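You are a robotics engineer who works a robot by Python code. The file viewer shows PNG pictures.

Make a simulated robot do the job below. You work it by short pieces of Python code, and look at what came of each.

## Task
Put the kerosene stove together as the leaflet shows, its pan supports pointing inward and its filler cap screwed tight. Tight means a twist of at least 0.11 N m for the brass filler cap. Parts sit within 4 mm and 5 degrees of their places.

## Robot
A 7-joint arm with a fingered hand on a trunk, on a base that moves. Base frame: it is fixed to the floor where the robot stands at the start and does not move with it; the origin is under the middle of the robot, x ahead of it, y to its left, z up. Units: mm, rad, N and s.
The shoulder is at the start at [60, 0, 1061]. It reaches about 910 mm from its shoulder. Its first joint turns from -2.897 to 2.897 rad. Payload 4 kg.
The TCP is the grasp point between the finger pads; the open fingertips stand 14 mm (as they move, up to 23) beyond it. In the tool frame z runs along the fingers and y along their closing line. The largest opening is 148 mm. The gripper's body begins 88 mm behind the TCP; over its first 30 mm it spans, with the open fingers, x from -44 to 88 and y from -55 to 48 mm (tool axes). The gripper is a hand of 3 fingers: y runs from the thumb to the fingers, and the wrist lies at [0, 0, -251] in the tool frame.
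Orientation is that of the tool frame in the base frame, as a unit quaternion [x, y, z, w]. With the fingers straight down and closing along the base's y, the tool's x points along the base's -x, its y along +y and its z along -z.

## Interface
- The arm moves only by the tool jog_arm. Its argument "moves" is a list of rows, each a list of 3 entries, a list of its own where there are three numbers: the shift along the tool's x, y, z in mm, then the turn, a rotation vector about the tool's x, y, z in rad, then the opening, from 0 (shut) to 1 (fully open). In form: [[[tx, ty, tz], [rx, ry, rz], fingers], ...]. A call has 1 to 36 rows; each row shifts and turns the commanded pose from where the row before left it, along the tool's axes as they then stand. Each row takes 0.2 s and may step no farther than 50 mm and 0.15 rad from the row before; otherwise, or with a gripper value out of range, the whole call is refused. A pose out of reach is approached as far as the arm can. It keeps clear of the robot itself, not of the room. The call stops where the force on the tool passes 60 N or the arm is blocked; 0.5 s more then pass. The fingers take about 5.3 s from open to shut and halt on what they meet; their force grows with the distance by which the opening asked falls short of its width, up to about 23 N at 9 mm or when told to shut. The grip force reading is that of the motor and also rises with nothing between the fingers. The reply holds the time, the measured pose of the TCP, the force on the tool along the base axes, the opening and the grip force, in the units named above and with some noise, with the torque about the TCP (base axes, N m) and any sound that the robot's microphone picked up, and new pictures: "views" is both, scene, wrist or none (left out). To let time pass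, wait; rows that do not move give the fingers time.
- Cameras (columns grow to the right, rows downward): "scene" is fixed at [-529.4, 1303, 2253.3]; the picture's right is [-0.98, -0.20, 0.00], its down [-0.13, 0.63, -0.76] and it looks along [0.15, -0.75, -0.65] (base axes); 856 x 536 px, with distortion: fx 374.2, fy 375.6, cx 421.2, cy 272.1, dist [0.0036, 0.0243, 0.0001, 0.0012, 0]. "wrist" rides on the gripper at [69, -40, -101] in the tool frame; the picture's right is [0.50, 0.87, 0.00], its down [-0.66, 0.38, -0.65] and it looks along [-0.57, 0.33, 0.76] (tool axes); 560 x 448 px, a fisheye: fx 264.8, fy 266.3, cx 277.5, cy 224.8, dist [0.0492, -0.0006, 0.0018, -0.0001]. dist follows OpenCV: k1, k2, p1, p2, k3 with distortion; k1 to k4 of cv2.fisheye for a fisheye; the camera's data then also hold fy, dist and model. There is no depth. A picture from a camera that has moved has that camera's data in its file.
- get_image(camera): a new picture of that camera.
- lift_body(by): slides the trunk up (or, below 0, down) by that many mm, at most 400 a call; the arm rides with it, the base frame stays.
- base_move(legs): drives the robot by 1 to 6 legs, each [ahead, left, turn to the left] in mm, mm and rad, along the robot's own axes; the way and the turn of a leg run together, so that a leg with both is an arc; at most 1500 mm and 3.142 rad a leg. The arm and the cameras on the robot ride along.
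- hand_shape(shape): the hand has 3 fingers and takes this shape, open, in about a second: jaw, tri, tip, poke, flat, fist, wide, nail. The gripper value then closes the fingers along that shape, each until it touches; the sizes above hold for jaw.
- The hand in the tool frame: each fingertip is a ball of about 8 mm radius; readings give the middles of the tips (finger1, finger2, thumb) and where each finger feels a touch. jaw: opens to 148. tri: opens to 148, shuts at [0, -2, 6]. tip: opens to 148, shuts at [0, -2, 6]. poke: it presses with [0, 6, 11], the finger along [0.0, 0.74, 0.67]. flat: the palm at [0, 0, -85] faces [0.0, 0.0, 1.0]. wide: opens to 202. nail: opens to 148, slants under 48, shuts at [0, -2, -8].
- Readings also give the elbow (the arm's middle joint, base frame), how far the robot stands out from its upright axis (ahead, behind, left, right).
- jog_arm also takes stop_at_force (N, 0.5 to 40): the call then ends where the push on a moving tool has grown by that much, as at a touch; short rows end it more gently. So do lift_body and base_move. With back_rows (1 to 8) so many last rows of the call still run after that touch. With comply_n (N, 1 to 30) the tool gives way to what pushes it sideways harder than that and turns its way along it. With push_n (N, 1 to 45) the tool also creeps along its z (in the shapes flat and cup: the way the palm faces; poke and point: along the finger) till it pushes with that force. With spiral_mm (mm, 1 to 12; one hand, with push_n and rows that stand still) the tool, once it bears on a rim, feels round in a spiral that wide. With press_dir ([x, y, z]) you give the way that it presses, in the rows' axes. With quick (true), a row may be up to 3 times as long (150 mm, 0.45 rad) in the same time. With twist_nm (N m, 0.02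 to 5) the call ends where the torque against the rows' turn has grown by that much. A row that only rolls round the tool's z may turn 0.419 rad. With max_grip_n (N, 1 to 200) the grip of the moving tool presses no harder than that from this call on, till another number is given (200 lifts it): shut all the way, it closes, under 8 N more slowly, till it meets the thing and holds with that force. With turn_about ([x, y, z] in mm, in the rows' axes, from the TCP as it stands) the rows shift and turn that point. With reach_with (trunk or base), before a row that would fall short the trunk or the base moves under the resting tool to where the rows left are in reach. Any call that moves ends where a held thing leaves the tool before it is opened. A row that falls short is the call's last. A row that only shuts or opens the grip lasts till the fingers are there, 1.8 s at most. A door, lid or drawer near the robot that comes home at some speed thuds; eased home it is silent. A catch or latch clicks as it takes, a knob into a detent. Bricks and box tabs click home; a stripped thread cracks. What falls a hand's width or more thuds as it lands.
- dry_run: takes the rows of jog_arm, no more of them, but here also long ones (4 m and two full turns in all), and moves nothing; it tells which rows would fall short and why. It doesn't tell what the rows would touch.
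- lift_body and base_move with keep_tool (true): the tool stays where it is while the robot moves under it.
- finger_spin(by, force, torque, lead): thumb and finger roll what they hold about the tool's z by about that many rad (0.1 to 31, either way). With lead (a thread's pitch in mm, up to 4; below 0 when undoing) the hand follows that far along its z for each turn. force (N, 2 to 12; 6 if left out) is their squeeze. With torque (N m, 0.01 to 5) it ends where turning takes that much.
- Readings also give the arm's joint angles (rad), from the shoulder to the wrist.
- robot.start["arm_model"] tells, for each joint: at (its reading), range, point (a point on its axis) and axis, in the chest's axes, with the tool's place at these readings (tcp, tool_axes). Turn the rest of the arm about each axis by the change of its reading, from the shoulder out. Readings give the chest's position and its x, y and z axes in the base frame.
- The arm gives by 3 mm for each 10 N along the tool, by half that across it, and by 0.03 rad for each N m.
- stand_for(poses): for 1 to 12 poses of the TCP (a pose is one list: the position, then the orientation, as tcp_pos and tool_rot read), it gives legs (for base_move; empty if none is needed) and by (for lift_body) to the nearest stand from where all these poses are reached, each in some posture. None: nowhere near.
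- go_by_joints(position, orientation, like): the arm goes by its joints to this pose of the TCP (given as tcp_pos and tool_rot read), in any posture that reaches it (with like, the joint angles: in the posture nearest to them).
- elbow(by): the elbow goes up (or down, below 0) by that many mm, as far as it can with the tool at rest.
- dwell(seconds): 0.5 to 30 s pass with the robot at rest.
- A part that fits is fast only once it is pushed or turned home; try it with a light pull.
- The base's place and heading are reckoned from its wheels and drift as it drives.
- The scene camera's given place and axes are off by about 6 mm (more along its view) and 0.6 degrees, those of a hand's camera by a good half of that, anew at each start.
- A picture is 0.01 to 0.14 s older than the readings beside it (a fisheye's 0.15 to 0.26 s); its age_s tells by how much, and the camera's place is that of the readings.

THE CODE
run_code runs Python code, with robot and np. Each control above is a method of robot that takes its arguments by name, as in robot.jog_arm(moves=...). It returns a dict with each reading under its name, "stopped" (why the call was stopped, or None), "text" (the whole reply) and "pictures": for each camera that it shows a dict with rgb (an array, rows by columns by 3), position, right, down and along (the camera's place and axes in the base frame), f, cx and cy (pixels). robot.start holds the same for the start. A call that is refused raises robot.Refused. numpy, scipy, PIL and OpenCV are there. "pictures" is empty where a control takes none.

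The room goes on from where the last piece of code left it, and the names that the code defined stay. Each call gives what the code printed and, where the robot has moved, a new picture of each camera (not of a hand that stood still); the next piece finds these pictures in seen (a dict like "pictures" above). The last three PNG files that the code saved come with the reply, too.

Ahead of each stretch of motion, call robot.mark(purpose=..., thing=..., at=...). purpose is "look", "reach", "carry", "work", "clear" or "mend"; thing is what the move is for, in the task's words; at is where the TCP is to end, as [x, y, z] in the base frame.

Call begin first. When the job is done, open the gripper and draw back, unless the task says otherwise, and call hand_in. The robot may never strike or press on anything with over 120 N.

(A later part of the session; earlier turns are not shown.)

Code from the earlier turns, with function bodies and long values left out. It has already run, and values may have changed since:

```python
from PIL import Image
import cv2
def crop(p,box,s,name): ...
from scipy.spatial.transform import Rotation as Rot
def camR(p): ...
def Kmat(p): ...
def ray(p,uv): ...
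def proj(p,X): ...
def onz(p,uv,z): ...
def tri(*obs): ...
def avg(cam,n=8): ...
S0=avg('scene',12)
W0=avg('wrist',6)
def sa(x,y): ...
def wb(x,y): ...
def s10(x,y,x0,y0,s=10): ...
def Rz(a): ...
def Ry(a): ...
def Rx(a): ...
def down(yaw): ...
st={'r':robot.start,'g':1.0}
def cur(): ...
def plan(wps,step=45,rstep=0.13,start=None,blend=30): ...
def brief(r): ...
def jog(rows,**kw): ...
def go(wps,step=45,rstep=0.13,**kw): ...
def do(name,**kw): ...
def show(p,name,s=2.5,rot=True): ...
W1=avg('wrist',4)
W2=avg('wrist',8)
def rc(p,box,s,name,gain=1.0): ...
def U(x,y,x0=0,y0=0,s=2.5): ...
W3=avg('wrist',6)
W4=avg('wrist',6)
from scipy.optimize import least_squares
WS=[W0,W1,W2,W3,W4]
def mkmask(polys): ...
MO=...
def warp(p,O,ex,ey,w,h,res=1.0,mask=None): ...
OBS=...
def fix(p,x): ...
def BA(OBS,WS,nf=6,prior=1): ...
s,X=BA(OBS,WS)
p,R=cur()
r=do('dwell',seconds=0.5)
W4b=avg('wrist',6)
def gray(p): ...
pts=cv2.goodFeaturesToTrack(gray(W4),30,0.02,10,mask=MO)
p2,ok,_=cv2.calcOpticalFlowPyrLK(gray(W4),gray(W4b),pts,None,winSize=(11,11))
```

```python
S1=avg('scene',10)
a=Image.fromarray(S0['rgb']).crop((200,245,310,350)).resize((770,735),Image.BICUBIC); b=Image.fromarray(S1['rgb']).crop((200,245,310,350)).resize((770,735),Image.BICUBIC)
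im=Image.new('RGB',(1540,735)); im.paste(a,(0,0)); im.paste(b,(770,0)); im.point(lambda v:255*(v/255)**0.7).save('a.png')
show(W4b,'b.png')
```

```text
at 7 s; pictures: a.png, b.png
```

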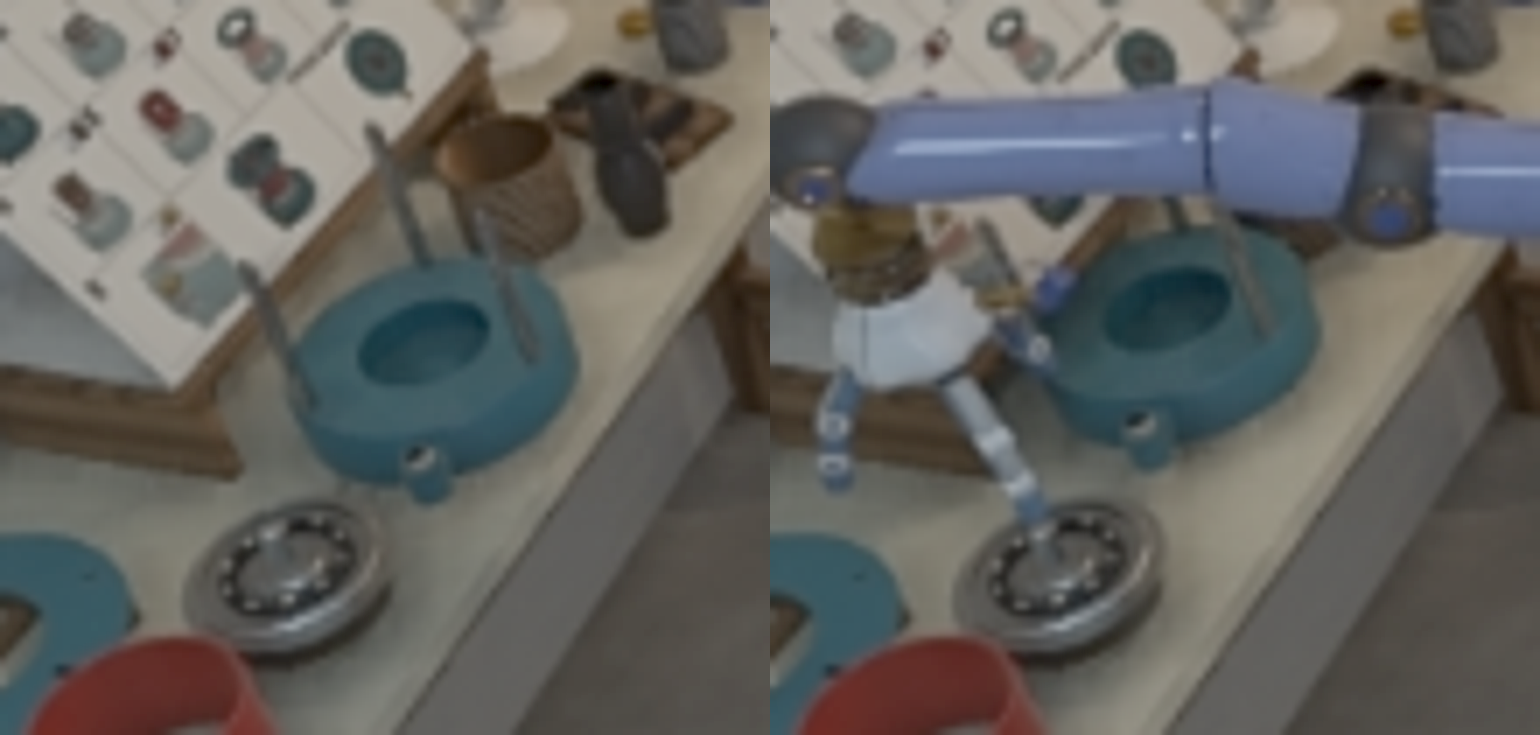

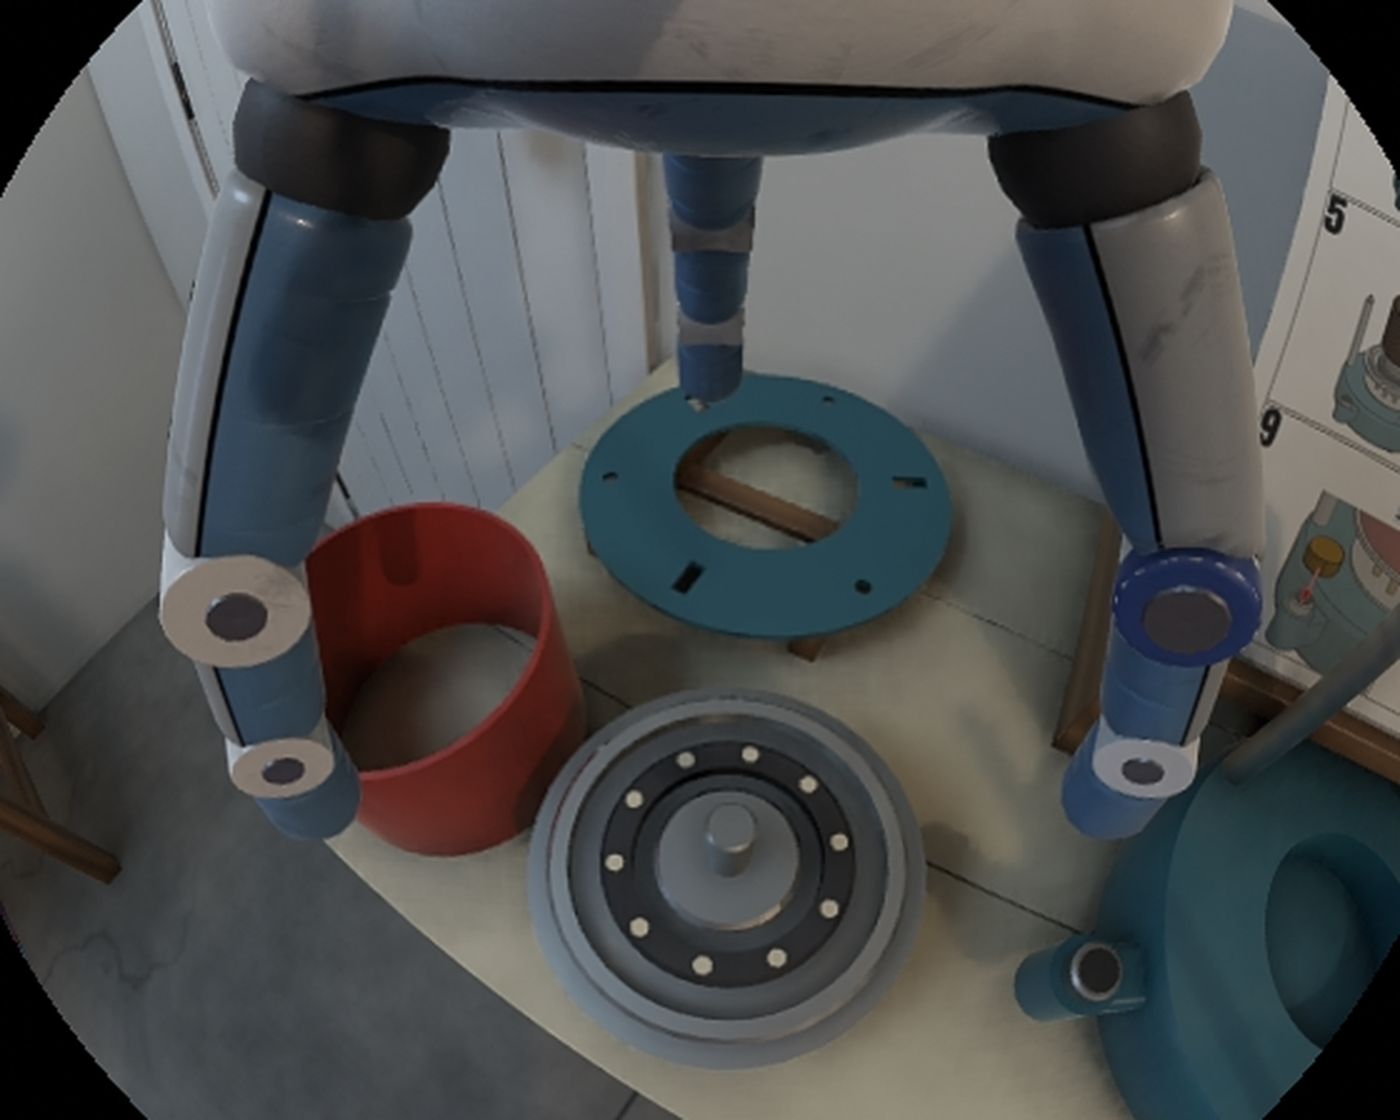

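```python
for z in (750,800,850): print(z,onz(S0,[(331,308),(336,322),(336,296)],z).round(), onz(W0,[U(405,800),U(385,700),U(398,900)],z).round())
for z in (100,200,300): print(z,onz(S0,[(345,382),(352,400),(356,352)],z).round(), onz(W0,[U(480,838),U(625,925),U(550,868)],z).round())
for n,o in [('knob',[(W0,U(484,255)),(W4b,U(730,826))]),('hole1',[(W4b,U(863,587)),(W0,U(645,323,150,60,8))]),('hole3',[(W4b,U(610,476)),(W0,U(374,269,150,60,8))])]: print(n,tri(*o))
for z in (780,790,800): print(z,onz(W4b,[U(330,842),U(500,985),U(680,1112)],z).round(),onz(W0,[wb(378,338),wb(700,480),wb(1090,640),wb(1390,785)],z).round())
print('lid',onz(W0,U(478,650,480,160,9),800))
print('neck',onz(W4b,U(1097,970),858),onz(W4,U(991,1080),858))
```

```text
750 [[ 258.  -34.  750.]
 [ 192.   59.  750.]
 [ 266. -131.  750.]] [[177. -31. 750.]
 [227.  41. 750.]
 [120. -74. 750.]]
800 [[232.  10. 800.]
 [168. 100. 800.]
 [240. -83. 800.]] [[175. -60. 800.]
 [219.   3. 800.]
 [124. -99. 800.]]
850 [[206.  55. 850.]
 [144. 141. 850.]
 [213. -35. 850.]] [[ 172.  -90.  850.]
 [ 210.  -35.  850.]
 [ 129. -124.  850.]]
100 [[ 250.    9.  100.]
 [ 160.  124.  100.]
 [ 259. -239.  100.]] [[236. 196. 100.]
 [249. -89. 100.]
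 [262.  65. 100.]]
200 [[ 214.   69.  200.]
 [ 128.  179.  200.]
 [ 223. -167.  200.]] [[ 228.  152.  200.]
 [ 241. -107.  200.]
 [ 252.   33.  200.]]
300 [[177. 129. 300.]
 [ 96. 234. 300.]
 [186. -96. 300.]] [[ 221.  107.  300.]
 [ 232. -126.  300.]
 [ 242.    0.  300.]]
knob (array([624.9, 265.1, 894.1]), [array([ 0.4, -0.2]), array([-1.5,  0.7])])
hole1 (array([786.7, 271.8, 830.7]), [array([-0.8,  0.7]), array([ 0.3, -0.3])])
hole3 (array([791.8, 434.6, 830.7]), [array([-0.5,  0.3]), array([ 0.2, -0.1])])
780 [[538. 449. 780.]
 [536. 331. 780.]
 [532. 235. 780.]] [[ 566.  439.  780.]
 [ 530.  -66.  780.]
 [ 532. -422.  780.]
 [ 523. -742.  780.]]
790 [[539. 443. 790.]
 [537. 329. 790.]
 [533. 235. 790.]] [[ 556.  421.  790.]
 [ 521.  -71.  790.]
 [ 522. -419.  790.]
 [ 514. -730.  790.]]
800 [[539. 436. 800.]
 [538. 326. 800.]
 [534. 236. 800.]] [[ 546.  402.  800.]
 [ 511.  -77.  800.]
 [ 513. -415.  800.]
 [ 505. -719.  800.]]
lid [ 721.97  -675.158  800.   ]
neck [641.588 123.704 858.   ] [592.942 148.663 858.   ]
at 7 s; pictures: none, as the robot has not moved
```

```python
robot.mark(purpose='reach',thing='burner (wick holder)',at=[625,265,884])
r=do('base_move',legs=[[212,-215,0]],keep_tool=True)
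print(r['text'])
def look(n=5,wait=True):
    if wait: st['r']=robot.dwell(seconds=0.5)
    p=avg('wrist',n); p['tcp']=cur(); p['r']=st['r']; return p
W5=look(); show(W5,'a.png')
```

```text
t 13.7 pos [631.7, 277.4, 995.4] yaw/ry/rx [-0.11 -0.    0.34] F [0.2, 0.8, 1.5] T [0.0, 0.02, 0.01] gap 148.1 grip 0.0 stop None
   q [-0.904, 0.897, 0.086, 0.775, -0.063, 1.466, -0.6] tips [[71.4, 41.1, 5.5], [-71.3, 41.3, 6.3], [0.3, -81.7, 6.4]] {}
t: 13.7
tcp_pos: [631.7, 277.4, 995.4]
tool_rot: [0.001, 1.0, 0.003, 0.0]
force: [0.2, 0.8, 1.5]
ft_torque: [0.0, 0.02, 0.01]
finger_gap: 148.1
grip_force: 0.0
shape: jaw
fingertips: [[71.4, 41.1, 5.5], [-71.3, 41.3, 6.3], [0.3, -81.7, 6.4]]
joint angles: [-0.904, 0.897, 0.086, 0.775, -0.063, 1.466, -0.6]
elbow: [443.2, 8.7, 1243.6]
trunk travel left (down, up): [-496.0, 94.0]
robot x, y, heading: [210.7, -217.7, 0.006]
stands out: [505.0, 291.0, 548.0, 265.0]
chest position: [211.6, -216.7, 1060.4]
chest axes: [[1.0, 0.0028, 0.0001], [-0.0028, 1.0, -0.0004], [-0.0001, 0.0004, 1.0]]
at 14 s; pictures: scene, wrist, a.png
```

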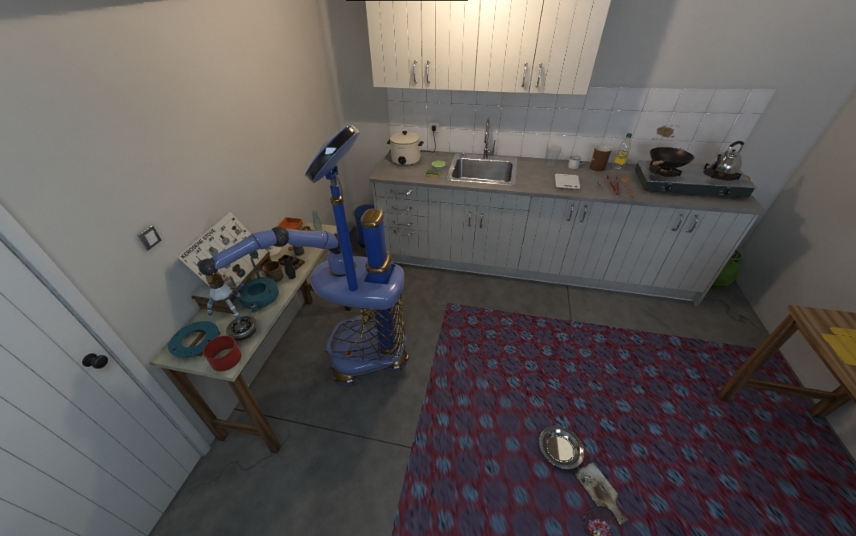

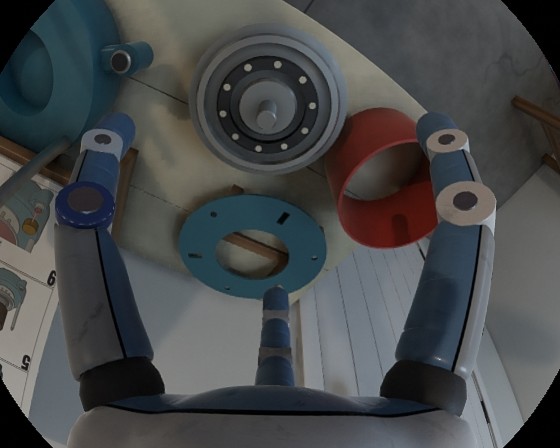

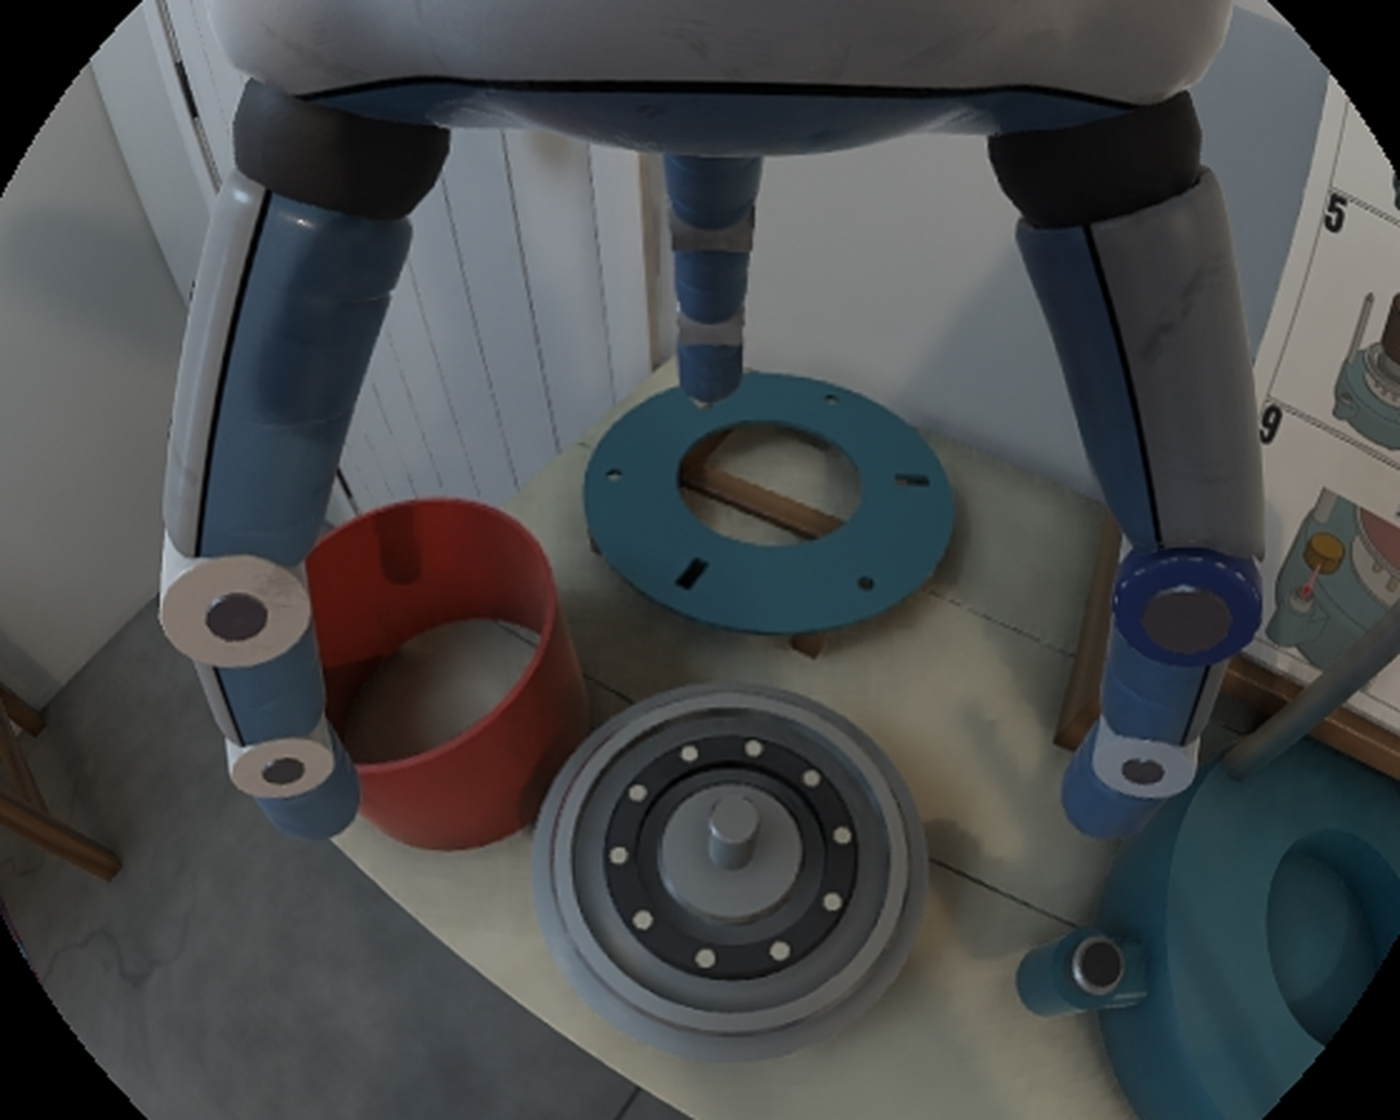

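```python
go([((625,266,925),down(-10),0.3)],step=15)
W6=look(); print(st['r']['finger_gap']); show(W6,'a.png')
```

```text
t 15.7 pos [625.4, 267.1, 924.2] yaw/ry/rx [-10.1    0.21   0.25] F [-0.7, -0.8, 0.6] T [-0.03, 0.04, -0.01] gap 78.9 grip 0.1 stop None
   q [-0.908, 0.876, 0.058, 1.033, -0.044, 1.234, -0.435] tips [[37.0, 21.4, 5.8], [-37.0, 20.7, 6.8], [0.3, -51.1, 5.6]] {"joints allow a turn about the tool's z of": [3.84, -2.793]}
46.1
at 16 s; pictures: scene, wrist, a.png
```

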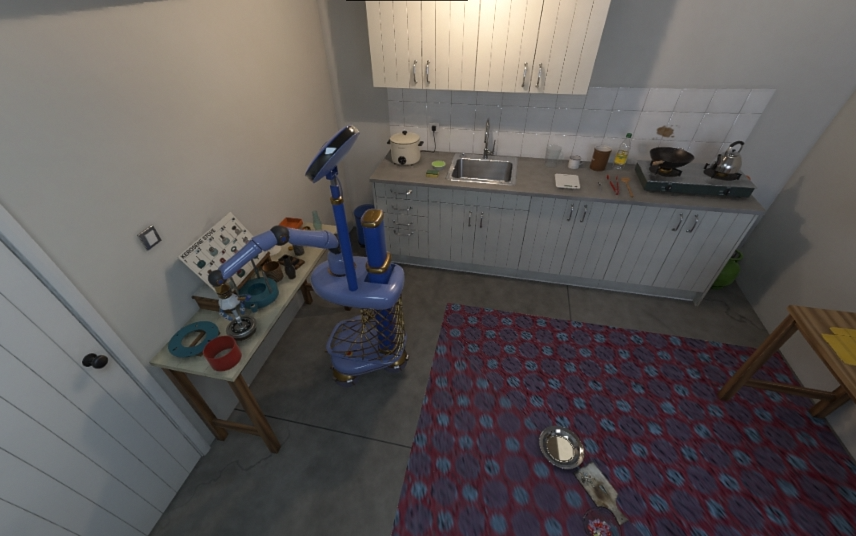

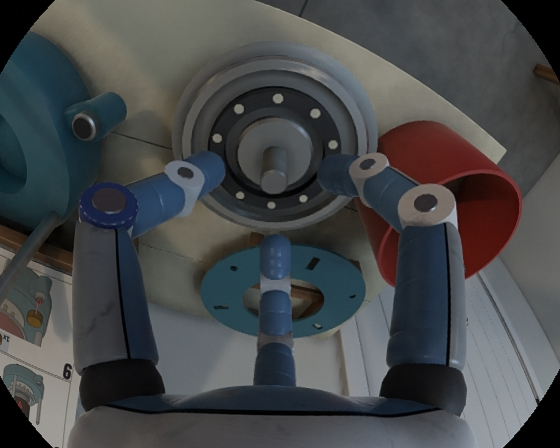

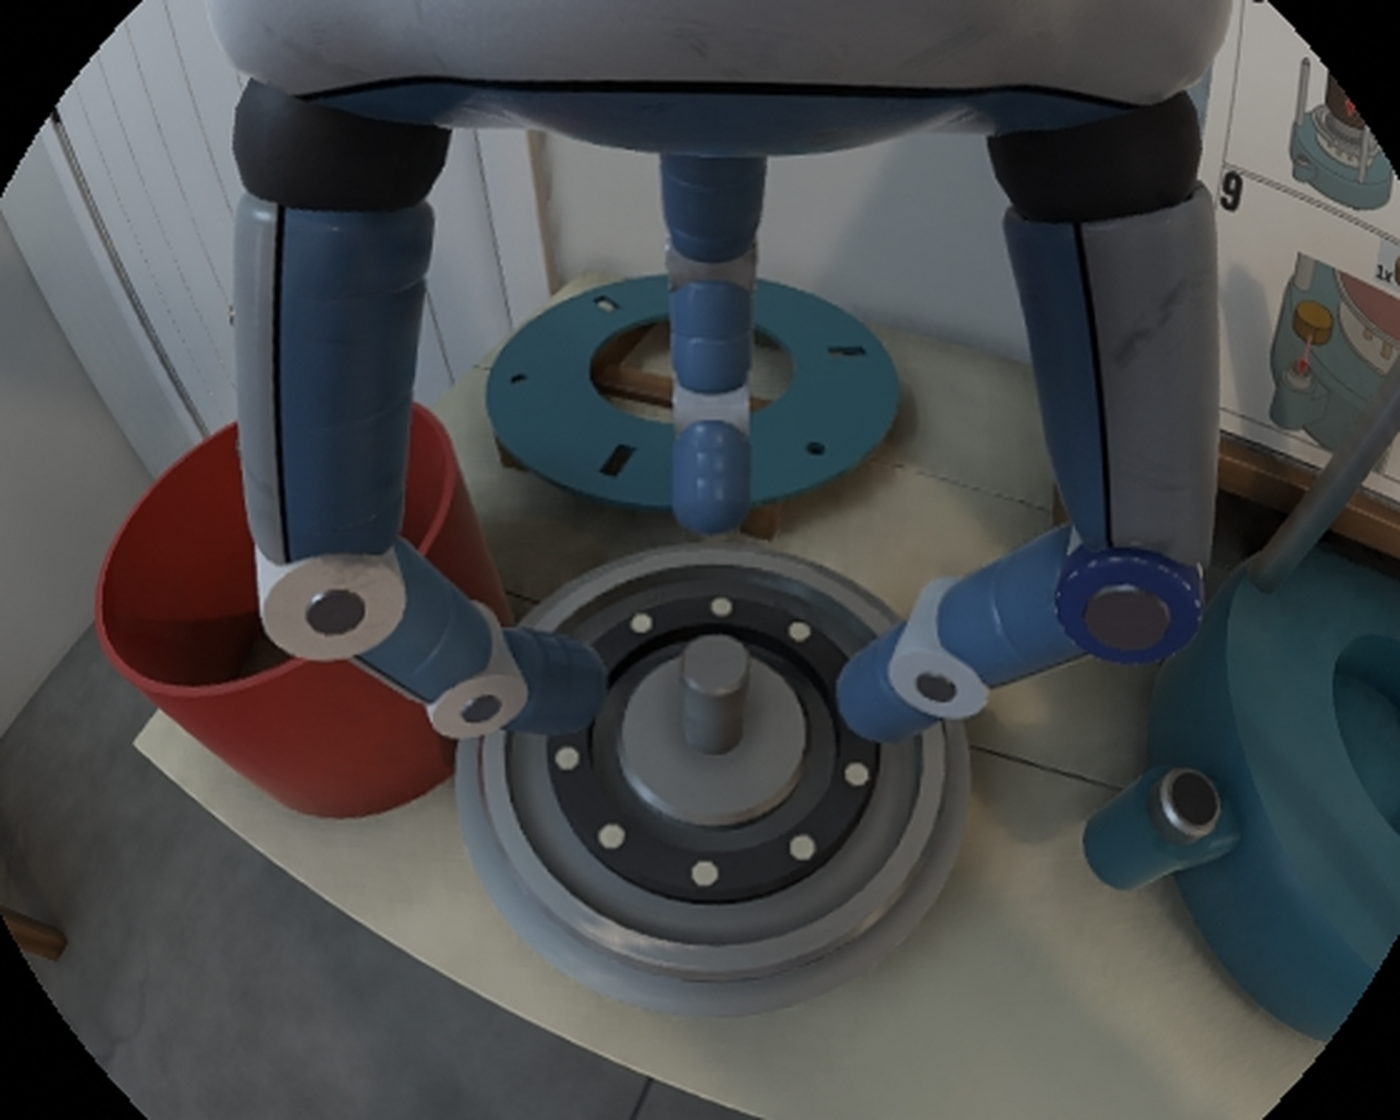

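```python
def blob(p,uv,r=7,sign=1):
    g=gray(p).astype(float)*sign; u,v=uv
    for _ in range(3):
        yy,xx=np.mgrid[int(round(v))-r:int(round(v))+r+1,int(round(u))-r:int(round(u))+r+1]
        m=np.hypot(xx-u,yy-v)<=r; a=g[yy,xx]; lo=np.percentile(a[m],25); hi=a[m].max()
        w=np.clip((a-lo)/(hi-lo)-0.4,0,0.35)*m; u,v=(w*xx).sum()/w.sum(),(w*yy).sum()/w.sum()
    return np.array([u,v])
d5=[(753,748),(811,778),(842,835),(832,902),(780,950),(705,958),(643,920),(618,855),(637,793),(689,753)]
d6=[(721,606),(799,631),None,(856,773),(802,847),(704,873),(611,835),(567,757),None,(641,623)]
D5=[blob(W5,U(*d)) for d in d5]; D6=[None if d is None else blob(W6,U(*d),8) for d in d6]
Xs=[]
for a,b in zip(D5,D6):
    if b is not None: x,e=tri((W5,a),(W6,b)); print(x,e)
def circ(c,r,z,n=72,a0=0,a1=360):
    a=np.radians(np.linspace(a0,a1,n,endpoint=False)); return np.c_[c[0]+r*np.cos(a),c[1]+r*np.sin(a),np.full(n,z)]
def fdots(x):
    a=x[4]-np.arange(10)*np.pi/5; X=np.c_[x[0]+x[3]*np.cos(a),x[1]+x[3]*np.sin(a),np.full(10,x[2])]
    return np.concatenate([(proj(p,X[i])[0]-d) for p,D in((W5,D5),(W6,D6)) for i,d in enumerate(D) if d is not None])
s=least_squares(fdots,[625,265,865,38,0.3]); print(s.x,np.sqrt(np.mean(s.fun**2)))
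print('knob',tri((W5,U(734,819)),(W6,U(715,663))),'neck',tri((W5,U(1100,963)),(W6,U(1192,798))))
def fitcirc(obs,x0,fixed={}):
    """obs: list of (pic,[uv..]); x=(cx,cy,z,r)"""
    free=[i for i in range(4) if i not in fixed]
    def full(v):
        x=np.array(x0,float); x[free]=v
        for i,k in fixed.items(): x[i]=k
        return x
    def f(v):
        x=full(v); out=[]
        for p,uv in obs:
            X=onz(p,uv,x[2]).reshape(-1,3); out.append((np.hypot(X[:,0]-x[0],X[:,1]-x[1])-x[3])/np.linalg.norm(X-p['position'],axis=1)*265)
        return np.concatenate(out)
    s=least_squares(f,np.array(x0,float)[free],loss='soft_l1',f_scale=0.5); return full(s.x).round(2),round(float(np.sqrt(np.mean(s.fun**2))),2)
def Us(l,*a): return [U(x,y,*a) for x,y in l]
c={0:s.x[0],1:s.x[1]}
print('boss',fitcirc([(W6,Us([(622,735),(806,735),(712,817),(660,660),(770,660)]))],[0,0,865,24],c))
print('knob',fitcirc([(W6,Us([(681,665),(750,665),(715,635),(715,695)]))],[0,0,895,8],c))
print('flange',fitcirc([(W6,Us([(457,790),(970,790),(712,1016)])),(W5,Us([(533,870),(929,870),(730,1062),(730,683)]))],[0,0,855,68],c))
print('rim in',fitcirc([(W6,Us([(505,760),(922,760),(712,945),(712,564)])),(W5,Us([(572,860),(890,860),(730,1012),(730,706)]))],[0,0,855,58],c))
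print('wick out',fitcirc([(W6,Us([(548,755),(880,755),(712,902),(712,596)])),(W5,Us([(603,860),(858,860),(730,980),(730,735)]))],[0,0,855,58],c))
print('table corner',tri((W6,U(134,744)),(W1,U(20,786))))
```

```text
[663.7 276.3 863.7] [array([-0.1, -0.1]), array([ 0.2, -0. ])]
[663.  251.6 863.8] [array([-0.2, -0.1]), array([0.3, 0. ])]
[624.7 225.3 863. ] [array([-0.2, -0.2]), array([0.4, 0.1])]
[601.7 233.6 862.1] [array([-0.3, -0.2]), array([0.4, 0.2])]
[588.1 254.1 860. ] [array([-0.1, -0.1]), array([0.2, 0. ])]
[588.8 279.1 860. ] [array([ 0.1, -0. ]), array([-0.1, -0. ])]
[603.8 298.6 861.3] [array([ 0.2, -0. ]), array([-0.3,  0. ])]
[649.9 296.4 863.6] [array([0.1, 0. ]), array([-0.2, -0. ])]
[625.955 265.156 862.719  39.927   0.286] 0.2130484721141845
knob (array([625.2, 264.9, 896.4]), [array([-0.1, -0.1]), array([ 0.2, -0. ])]) neck (array([640.5, 128.3, 868.1]), [array([-0.3, -0.5]), array([0.5, 0.5])])
boss (array([625.95, 265.16, 863.43,  25.38]), 0.79)
knob (array([625.95, 265.16, 894.53,   8.  ]), 0.29)
flange (array([625.95, 265.16, 852.8 ,  73.5 ]), 0.63)
rim in (array([625.95, 265.16, 862.25,  56.96]), 0.49)
wick out (array([625.95, 265.16, 859.58,  45.87]), 0.51)
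table corner (array([542.6, 478.7, 825. ]), [array([-0.4, -0. ]), array([0.2, 0. ])])
at 16 s; pictures: none, as the robot has not moved
```

```python
Z=[0,0,0]
def hold(g,n=1): return [[Z,Z,g]]*n
rows=plan([((625.7,265.2,886),down(-10),0.2)],step=13)+hold(0.0,2)
r=jog(rows); print(r['text'])
W7=look(); show(W7,'a.png')
```

```text
t 19.7 pos [623.9, 265.1, 887.3] yaw/ry/rx [-9.99 -0.55 -0.28] F [0.3, 0.0, -0.5] T [0.03, -0.01, -0.04] gap 12.3 grip 23.4 stop None
   q [-0.913, 0.908, 0.052, 1.091, -0.056, 1.143, -0.424] tips [[11.4, 5.6, 4.9], [-12.7, 6.7, 5.3], [0.4, -11.3, 4.7]] {'mean force': [0.28, -0.1, 0.2], 'touch': [[6.8, 3.9, 4.4], [-8.0, 5.3, 5.0], [0.1, -6.0, 4.9]], "joints allow a turn about the tool's z of": [3.84, -2.967]}
t: 19.7
tcp_pos: [623.9, 265.1, 887.3]
tool_rot: [0.087, 0.996, -0.002, 0.005]
force: [0.3, 0.0, -0.5]
mean force: [0.28, -0.1, 0.2]
ft_torque: [0.03, -0.01, -0.04]
finger_gap: 12.3
grip_force: 23.4
shape: jaw
fingertips: [[11.4, 5.6, 4.9], [-12.7, 6.7, 5.3], [0.4, -11.3, 4.7]]
touch: [[6.8, 3.9, 4.4], [-8.0, 5.3, 5.0], [0.1, -6.0, 4.9]]
joint angles: [-0.913, 0.908, 0.052, 1.091, -0.056, 1.143, -0.424]
elbow: [444.9, 12.9, 1241.2]
joints allow a turn about the tool's z of: [3.84, -2.967]
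trunk travel left (down, up): [-496.0, 94.0]
robot x, y, heading: [210.7, -217.7, 0.006]
stands out: [471.0, 291.0, 536.0, 265.0]
chest position: [211.9, -216.7, 1060.4]
chest axes: [[1.0, 0.0027, -0.0002], [-0.0027, 1.0, -0.0004], [0.0002, 0.0004, 1.0]]
at 20 s; pictures: scene, wrist, a.png
```

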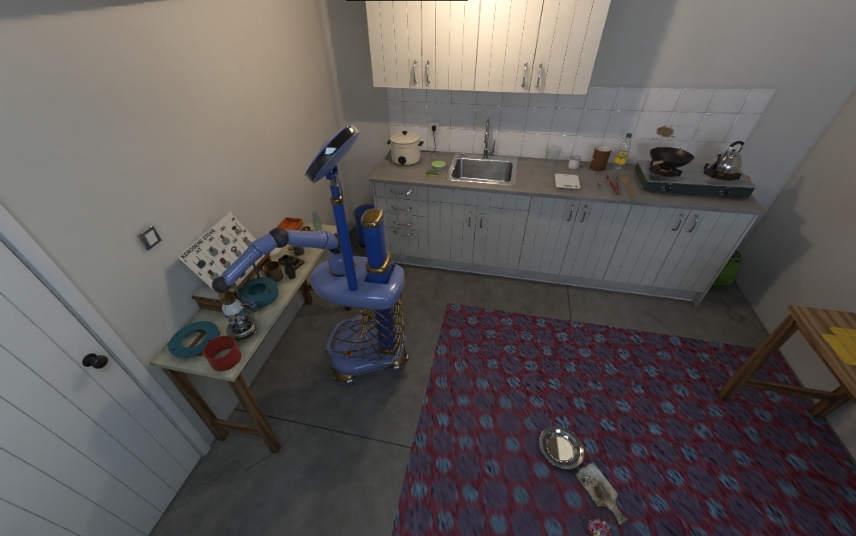

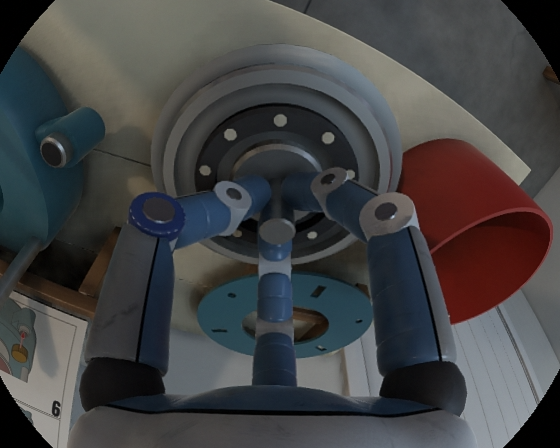

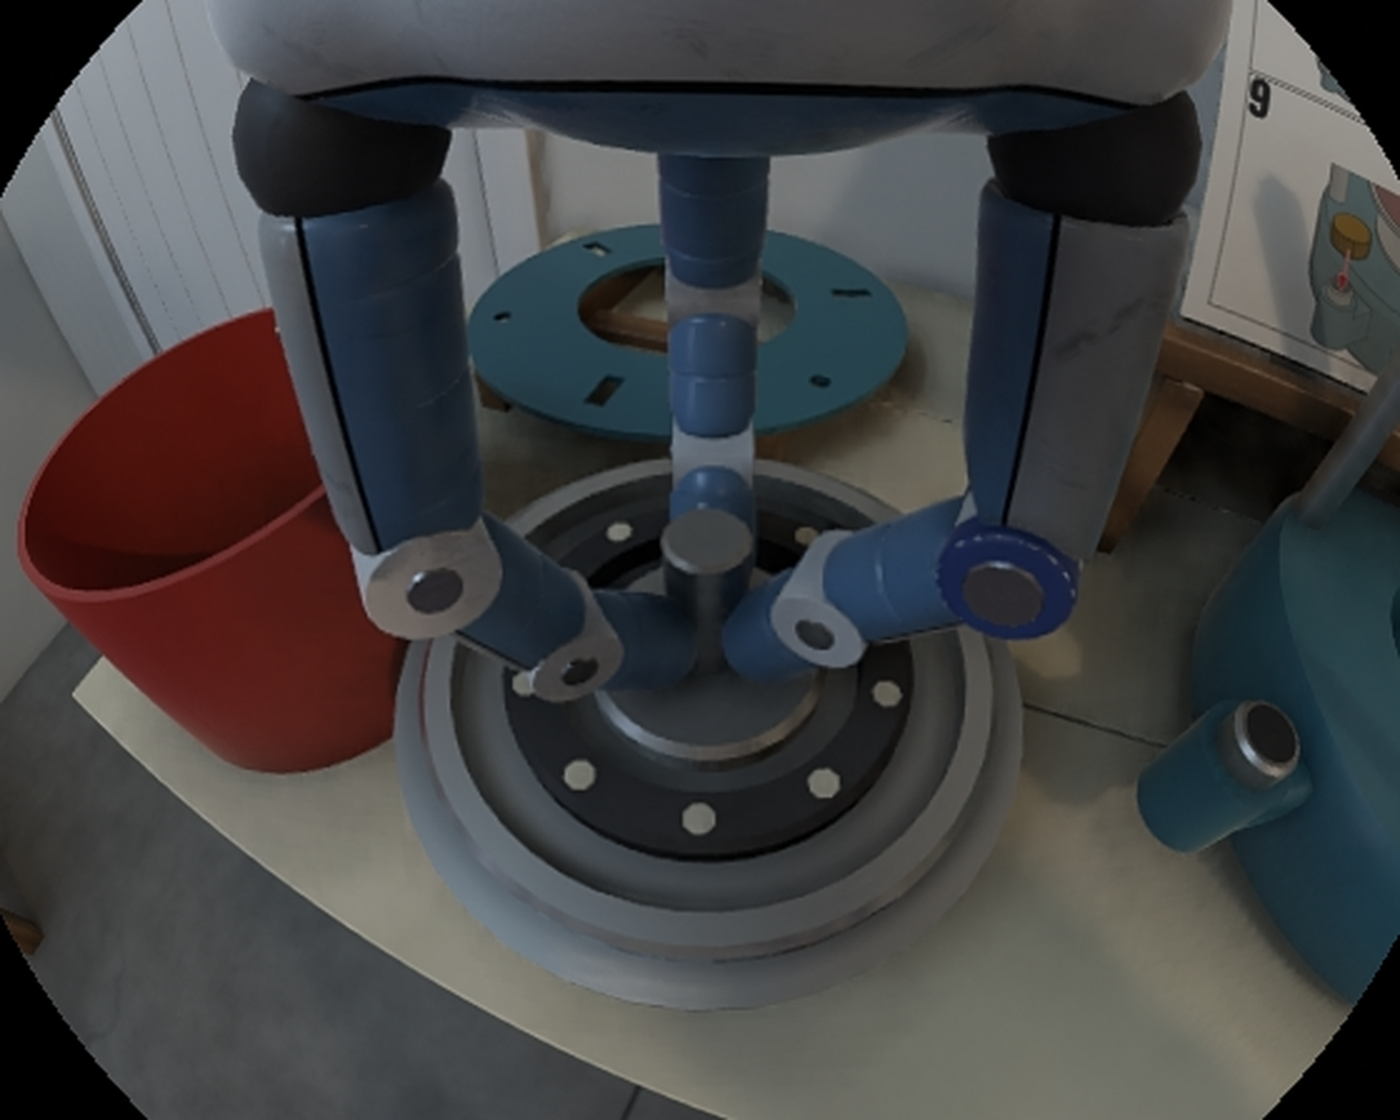

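```python
robot.mark(purpose='carry',thing='burner (wick holder)',at=[682,-5,925])
rows=plan([((624,262,930),down(-10))],step=22)
rows+=plan([((615,225,1040),down(-15)),((612,175,1105),down(-20))],start=(np.array([624,262,930.]),down(-10)),step=40)
print(robot.dry_run(moves=rows)['text'])
jog(rows); W8=look(); brief(st['r']); show(W8,'a.png')
```

```text
every row is in reach
fingertips at the last pose, as now bent (base frame): [[606.0, 184.0, 1099.0], [628.0, 177.0, 1099.0], [611.0, 165.0, 1099.0]]
t 22.8 pos [614.1, 173.5, 1103.9] yaw/ry/rx [-20.28   0.47  -0.03] F [-0.5, 0.7, -2.4] T [-0.01, -0.01, 0.01] gap 12.6 grip 22.9 stop None
   q [-0.82, 0.511, 0.044, 1.112, -0.016, 1.524, -0.356] tips [[11.4, 5.6, 4.9], [-12.7, 6.7, 5.3], [-0.8, -10.6, 3.8]] {'touch': [[7.2, 4.7, 5.4], [-8.5, 6.2, 4.9], [-0.4, -6.3, 5.0]], "joints allow a turn about the tool's z of": [3.665, -2.793]}
t 23.3 pos [614.1, 173.6, 1104.1] yaw/ry/rx [-20.28   0.47  -0.03] F [0.8, 0.2, -1.7] T [-0.01, -0.05, 0.05] gap 12.6 grip 23.1 stop None
   q [-0.82, 0.511, 0.044, 1.112, -0.017, 1.522, -0.356] tips [[11.4, 5.6, 4.9], [-12.7, 6.7, 5.3], [-0.8, -10.6, 3.8]] {'mean force': [-0.11, 0.2, -2.6], 'touch': [[7.2, 5.2, 4.6], [-7.9, 6.1, 5.3], [-0.2, -5.6, 4.6]]}
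at 23 s; pictures: scene, wrist, a.png
```

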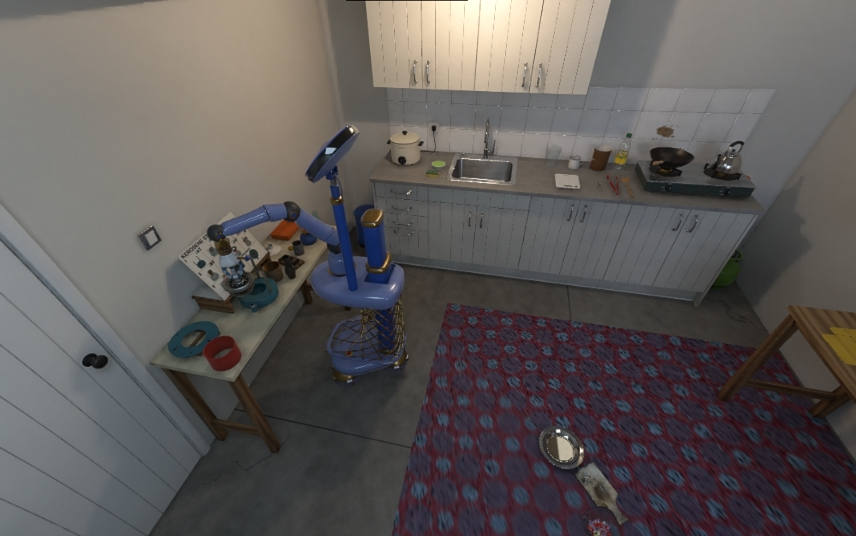

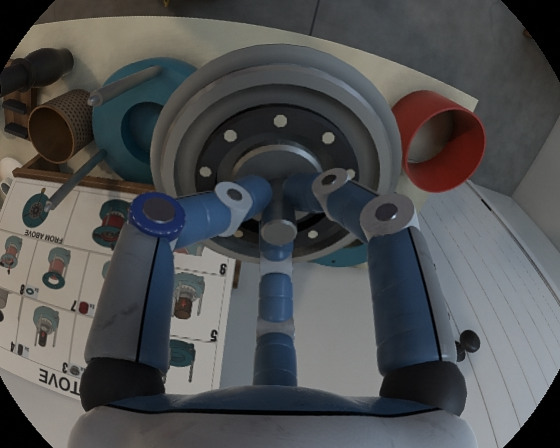

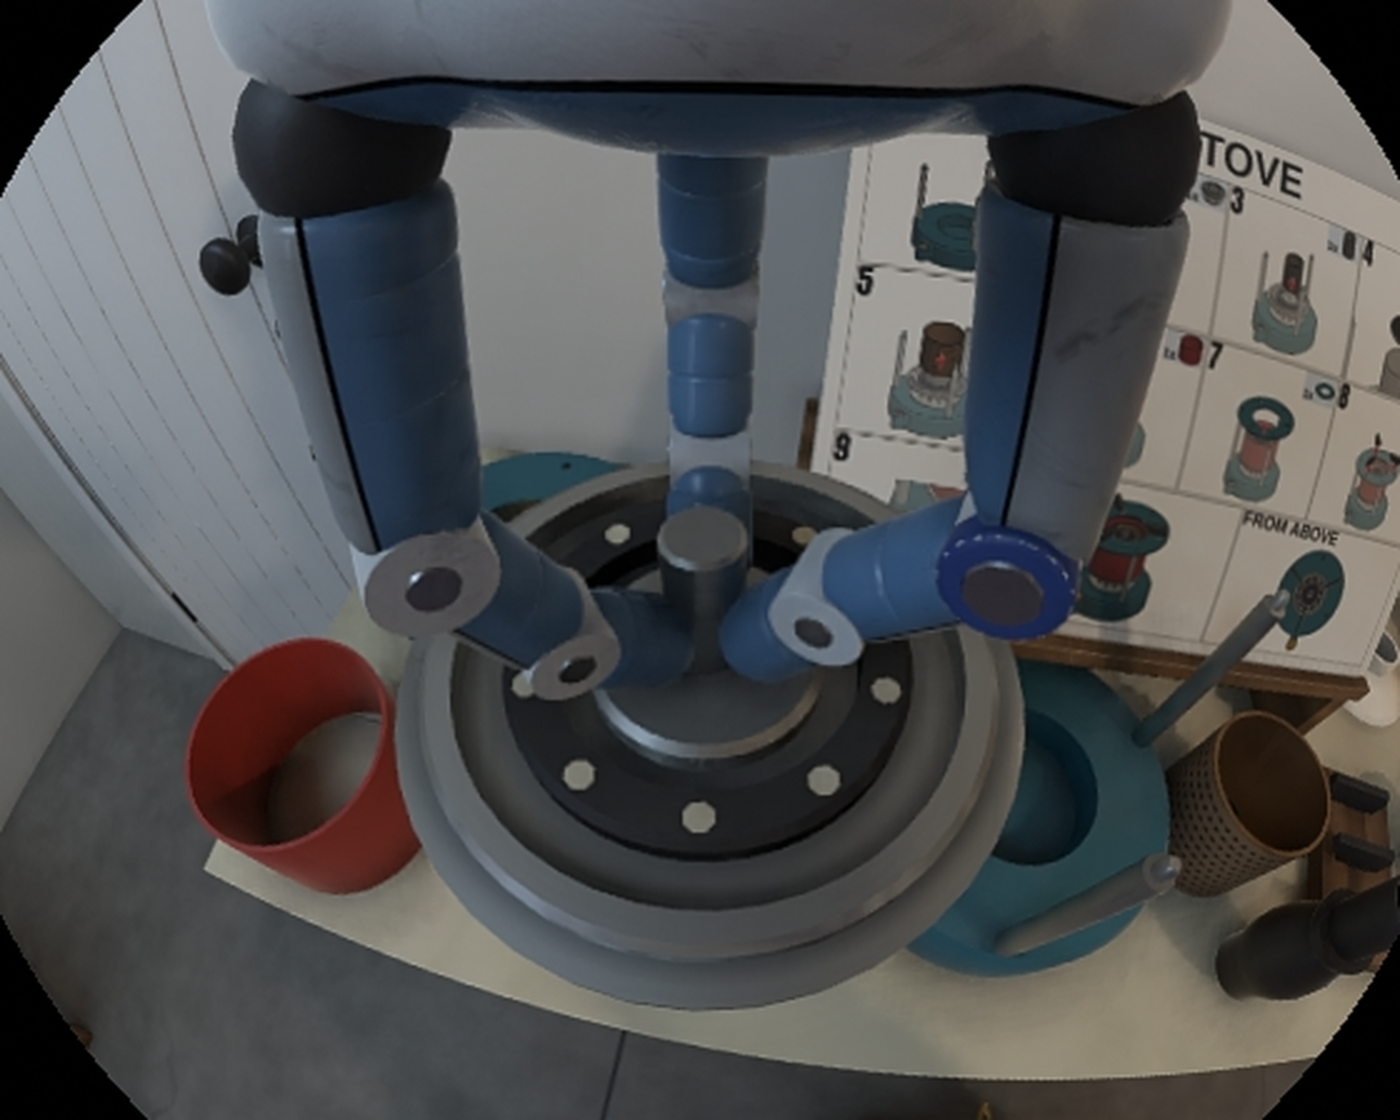

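```python
PIC={'W0':(W0,'A',1),'W1':(W1,'A',0),'W2':(W2,'A',0),'W3':(W3,'A',0),'W4b':(W4b,'A',1),'W5':(W5,'B',1),'W6':(W6,'B',1),'W7':(W7,'B',1),'W8':(W8,'B',1)}
PT={}
def add(n,**kw):
    for k,v in kw.items(): PT.setdefault(n,{})[k]=np.array(v,float)
def addU(n,**kw): add(n,**{k:U(*v) for k,v in kw.items()})
for i in range(10):
    if D6[i] is not None: add(f'dot{i}',W5=D5[i],W6=D6[i],W4b=blob(W4b,D5[i]+[1,-2.5]))
addU('hole1',W5=(866,583),W6=(816,448),W7=(820,381),W4b=(863,587),W0=(645,323,150,60,8),W2=(219,973),W3=(486,587))
addU('hole3',W5=(614,474),W6=(519,378),W7=(502,317),W4b=(610,476),W0=(374,269,150,60,8),W2=(76,918),W3=(330,544))
addU('hole2',W5=(831,399),W8=(567,465),W4b=(828,400),W2=(240,839),W3=(483,454))
addU('9',W5=(1271,425),W6=(1231,191),W7=(1260,97),W8=(842,447),W4b=(1270,428),W1=(429,541),W3=(658,431))
addU('5',W5=(1336,215),W8=(865,281),W4b=(1335,215),W1=(447,435),W2=(353,653))
addU('corner',W6=(134,744),W7=(72,694),W8=(205,869),W1=(20,786),W3=(124,779))
addU('neck',W5=(1100,963),W6=(1192,798),W7=(1270,736),W4b=(1097,968))
addU('knob',W5=(734,819),W6=(715,663),W0=(484,255),W4b=(730,826),W1=(188,722),W3=(345,727))
addU('br',W1=(922,738),W2=(1077,973),W3=(1267,703),W0=(1013,321),W8=(1362,679))
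addU('7',W1=(682,460),W2=(710,669),W8=(1215,357))
addU('8',W1=(817,479),W2=(904,670),W8=(1343,399))
addU('neck0',W0=(537,314),W1=(273,832),W3=(506,880))
addU('pf0',W0=(603,198),W3=(724,963)); addU('pl0',W1=(363,578),W2=(247,917),W3=(622,546)); addU('pr0',W0=(780,168),W1=(591,622),W2=(656,984),W3=(1016,630))
addU('vase',W0=(888,320),W1=(809,886),W3=(1253,960)); addU('funnel',W2=(1163,914),W1=(1045,743),W3=(1319,680)); addU('lamp',W0=(1297,514),W1=(1298,884))
addU('cap',W2=(1269,1050),W3=(1360,833),W1=(1098,872))
def adj(p,mount,dp=np.zeros(6),stn=np.zeros(3)):
    q=fix(p,mount); R=Rot.from_rotvec(dp[:3]).as_matrix(); S=Rot.from_rotvec([0,0,stn[2]]).as_matrix(); c=np.array([650,0,0.])
    q['position']=S@(q['position']+dp[3:]-c)+c+[stn[0],stn[1],0]; q['right'],q['down'],q['along']=(S@R@camR(q)).T
    return q
def BA2(ref='B',extra=None,verbose=True):
    ks=list(PIC); ns=[n for n in PT if len(PT[n])>1]; stn=sorted({v[1] for v in PIC.values()}-{ref})
    X0=np.array([tri(*[(PIC[k][0],uv) for k,uv in PT[n].items()])[0] for n in ns])
    idx={k:[i for i,n in enumerate(ns) if k in PT[n]] for k in ks}; uvs={k:np.array([PT[ns[i]][k] for i in idx[k]]) for k in ks}
    o1=7;o2=o1+6*len(ks);o3=o2+3*len(stn)
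    sig=np.r_[[.006]*3,[3.5]*3,0.004,np.concatenate([[.0015]*3+[.3]*3 if PIC[k][2] else [.025]*3+[10]*3 for k in ks]),[8,8,.015]*len(stn)]
    def cams(x): return {k:adj(PIC[k][0],x[:7],x[o1+6*i:o1+6*i+6],np.zeros(3) if PIC[k][1]==ref else x[o2+3*stn.index(PIC[k][1]):][:3]) for i,k in enumerate(ks)}
    def f(x):
        C=cams(x); X=x[o3:].reshape(-1,3)
        return np.r_[np.concatenate([(proj(C[k],X[idx[k]])-uvs[k]).ravel() for k in ks if idx[k]])/0.3,x[:o3]/sig,extra(x[:7]) if extra else []]
    s=least_squares(f,np.r_[np.zeros(o3),X0.ravel()],x_scale=np.r_[sig,np.ones(X0.size)*3],loss='soft_l1',f_scale=2,max_nfev=30)
    C=cams(s.x); X=dict(zip(ns,s.x[o3:].reshape(-1,3))); sd=np.sqrt(np.diag(np.linalg.inv(s.jac.T@s.jac)))
    print('mount deg',np.degrees(s.x[:3]),s.x[3:7],'sd',np.degrees(sd[:3]),sd[3:7],'stn',s.x[o2:o3],'chi',np.sqrt(np.mean(s.fun**2)))
    for n in ns:
        e={k:float(np.linalg.norm(proj(C[k],X[n])[0]-uv).round(1)) for k,uv in PT[n].items()}
        if verbose or max(e.values())>1: print(n,X[n].round(1),{k:v for k,v in e.items() if v>0.7})
    return s.x[:7],C,X
MOUNT,C,X=BA2()
```

```text
mount deg [0.215 0.34  0.027] [ 0.877  1.786  1.666 -0.005] sd [0.118 0.146 0.152] [1.974 2.797 2.914 0.003] stn [ 2.22  -0.418 -0.001] chi 0.8107947128639365
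dot0 [662.5 278.7 866. ] {}
dot1 [661.8 254.3 866.1] {}
dot3 [624.1 228.1 865.6] {}
dot4 [601.  236.3 866.3] {}
dot5 [587.2 256.1 866.9] {}
dot6 [587.8 280.4 866.8] {}
dot7 [602.6 299.8 866.5] {}
dot9 [648.7 298.5 866.3] {}
hole1 [788.4 275.4 828.4] {}
hole3 [793.1 438.9 828.9] {}
hole2 [934.8 354.7 825.9] {}
9 [815.6 136.7 977.6] {}
5 [ 859.6  135.7 1053.8] {}
corner [540.3 514.1 800.9] {}
neck [641.7 129.9 866.3] {}
knob [625.1 267.4 897.8] {'W0': 1.1}
br [ 762.  -269.5  900.4] {'W3': 2.0, 'W0': 1.0}
7 [ 853.7  -66.6 1052.8] {}
8 [ 851.3 -167.9 1051.6] {}
neck0 [585.  156.4 865.1] {}
pf0 [ 556.7   36.7 1009.2] {}
pl0 [ 698.7  113.5 1009.6] {}
pr0 [ 695.6  -47.9 1007.6] {}
vase [ 589.5 -187.7  948.7] {}
funnel [ 846.  -410.9  835.5] {}
lamp [ 642.9 -548.7  894.8] {}
cap [ 720.4 -439.2  811.8] {}
at 23 s; pictures: none, as the robot has not moved
```

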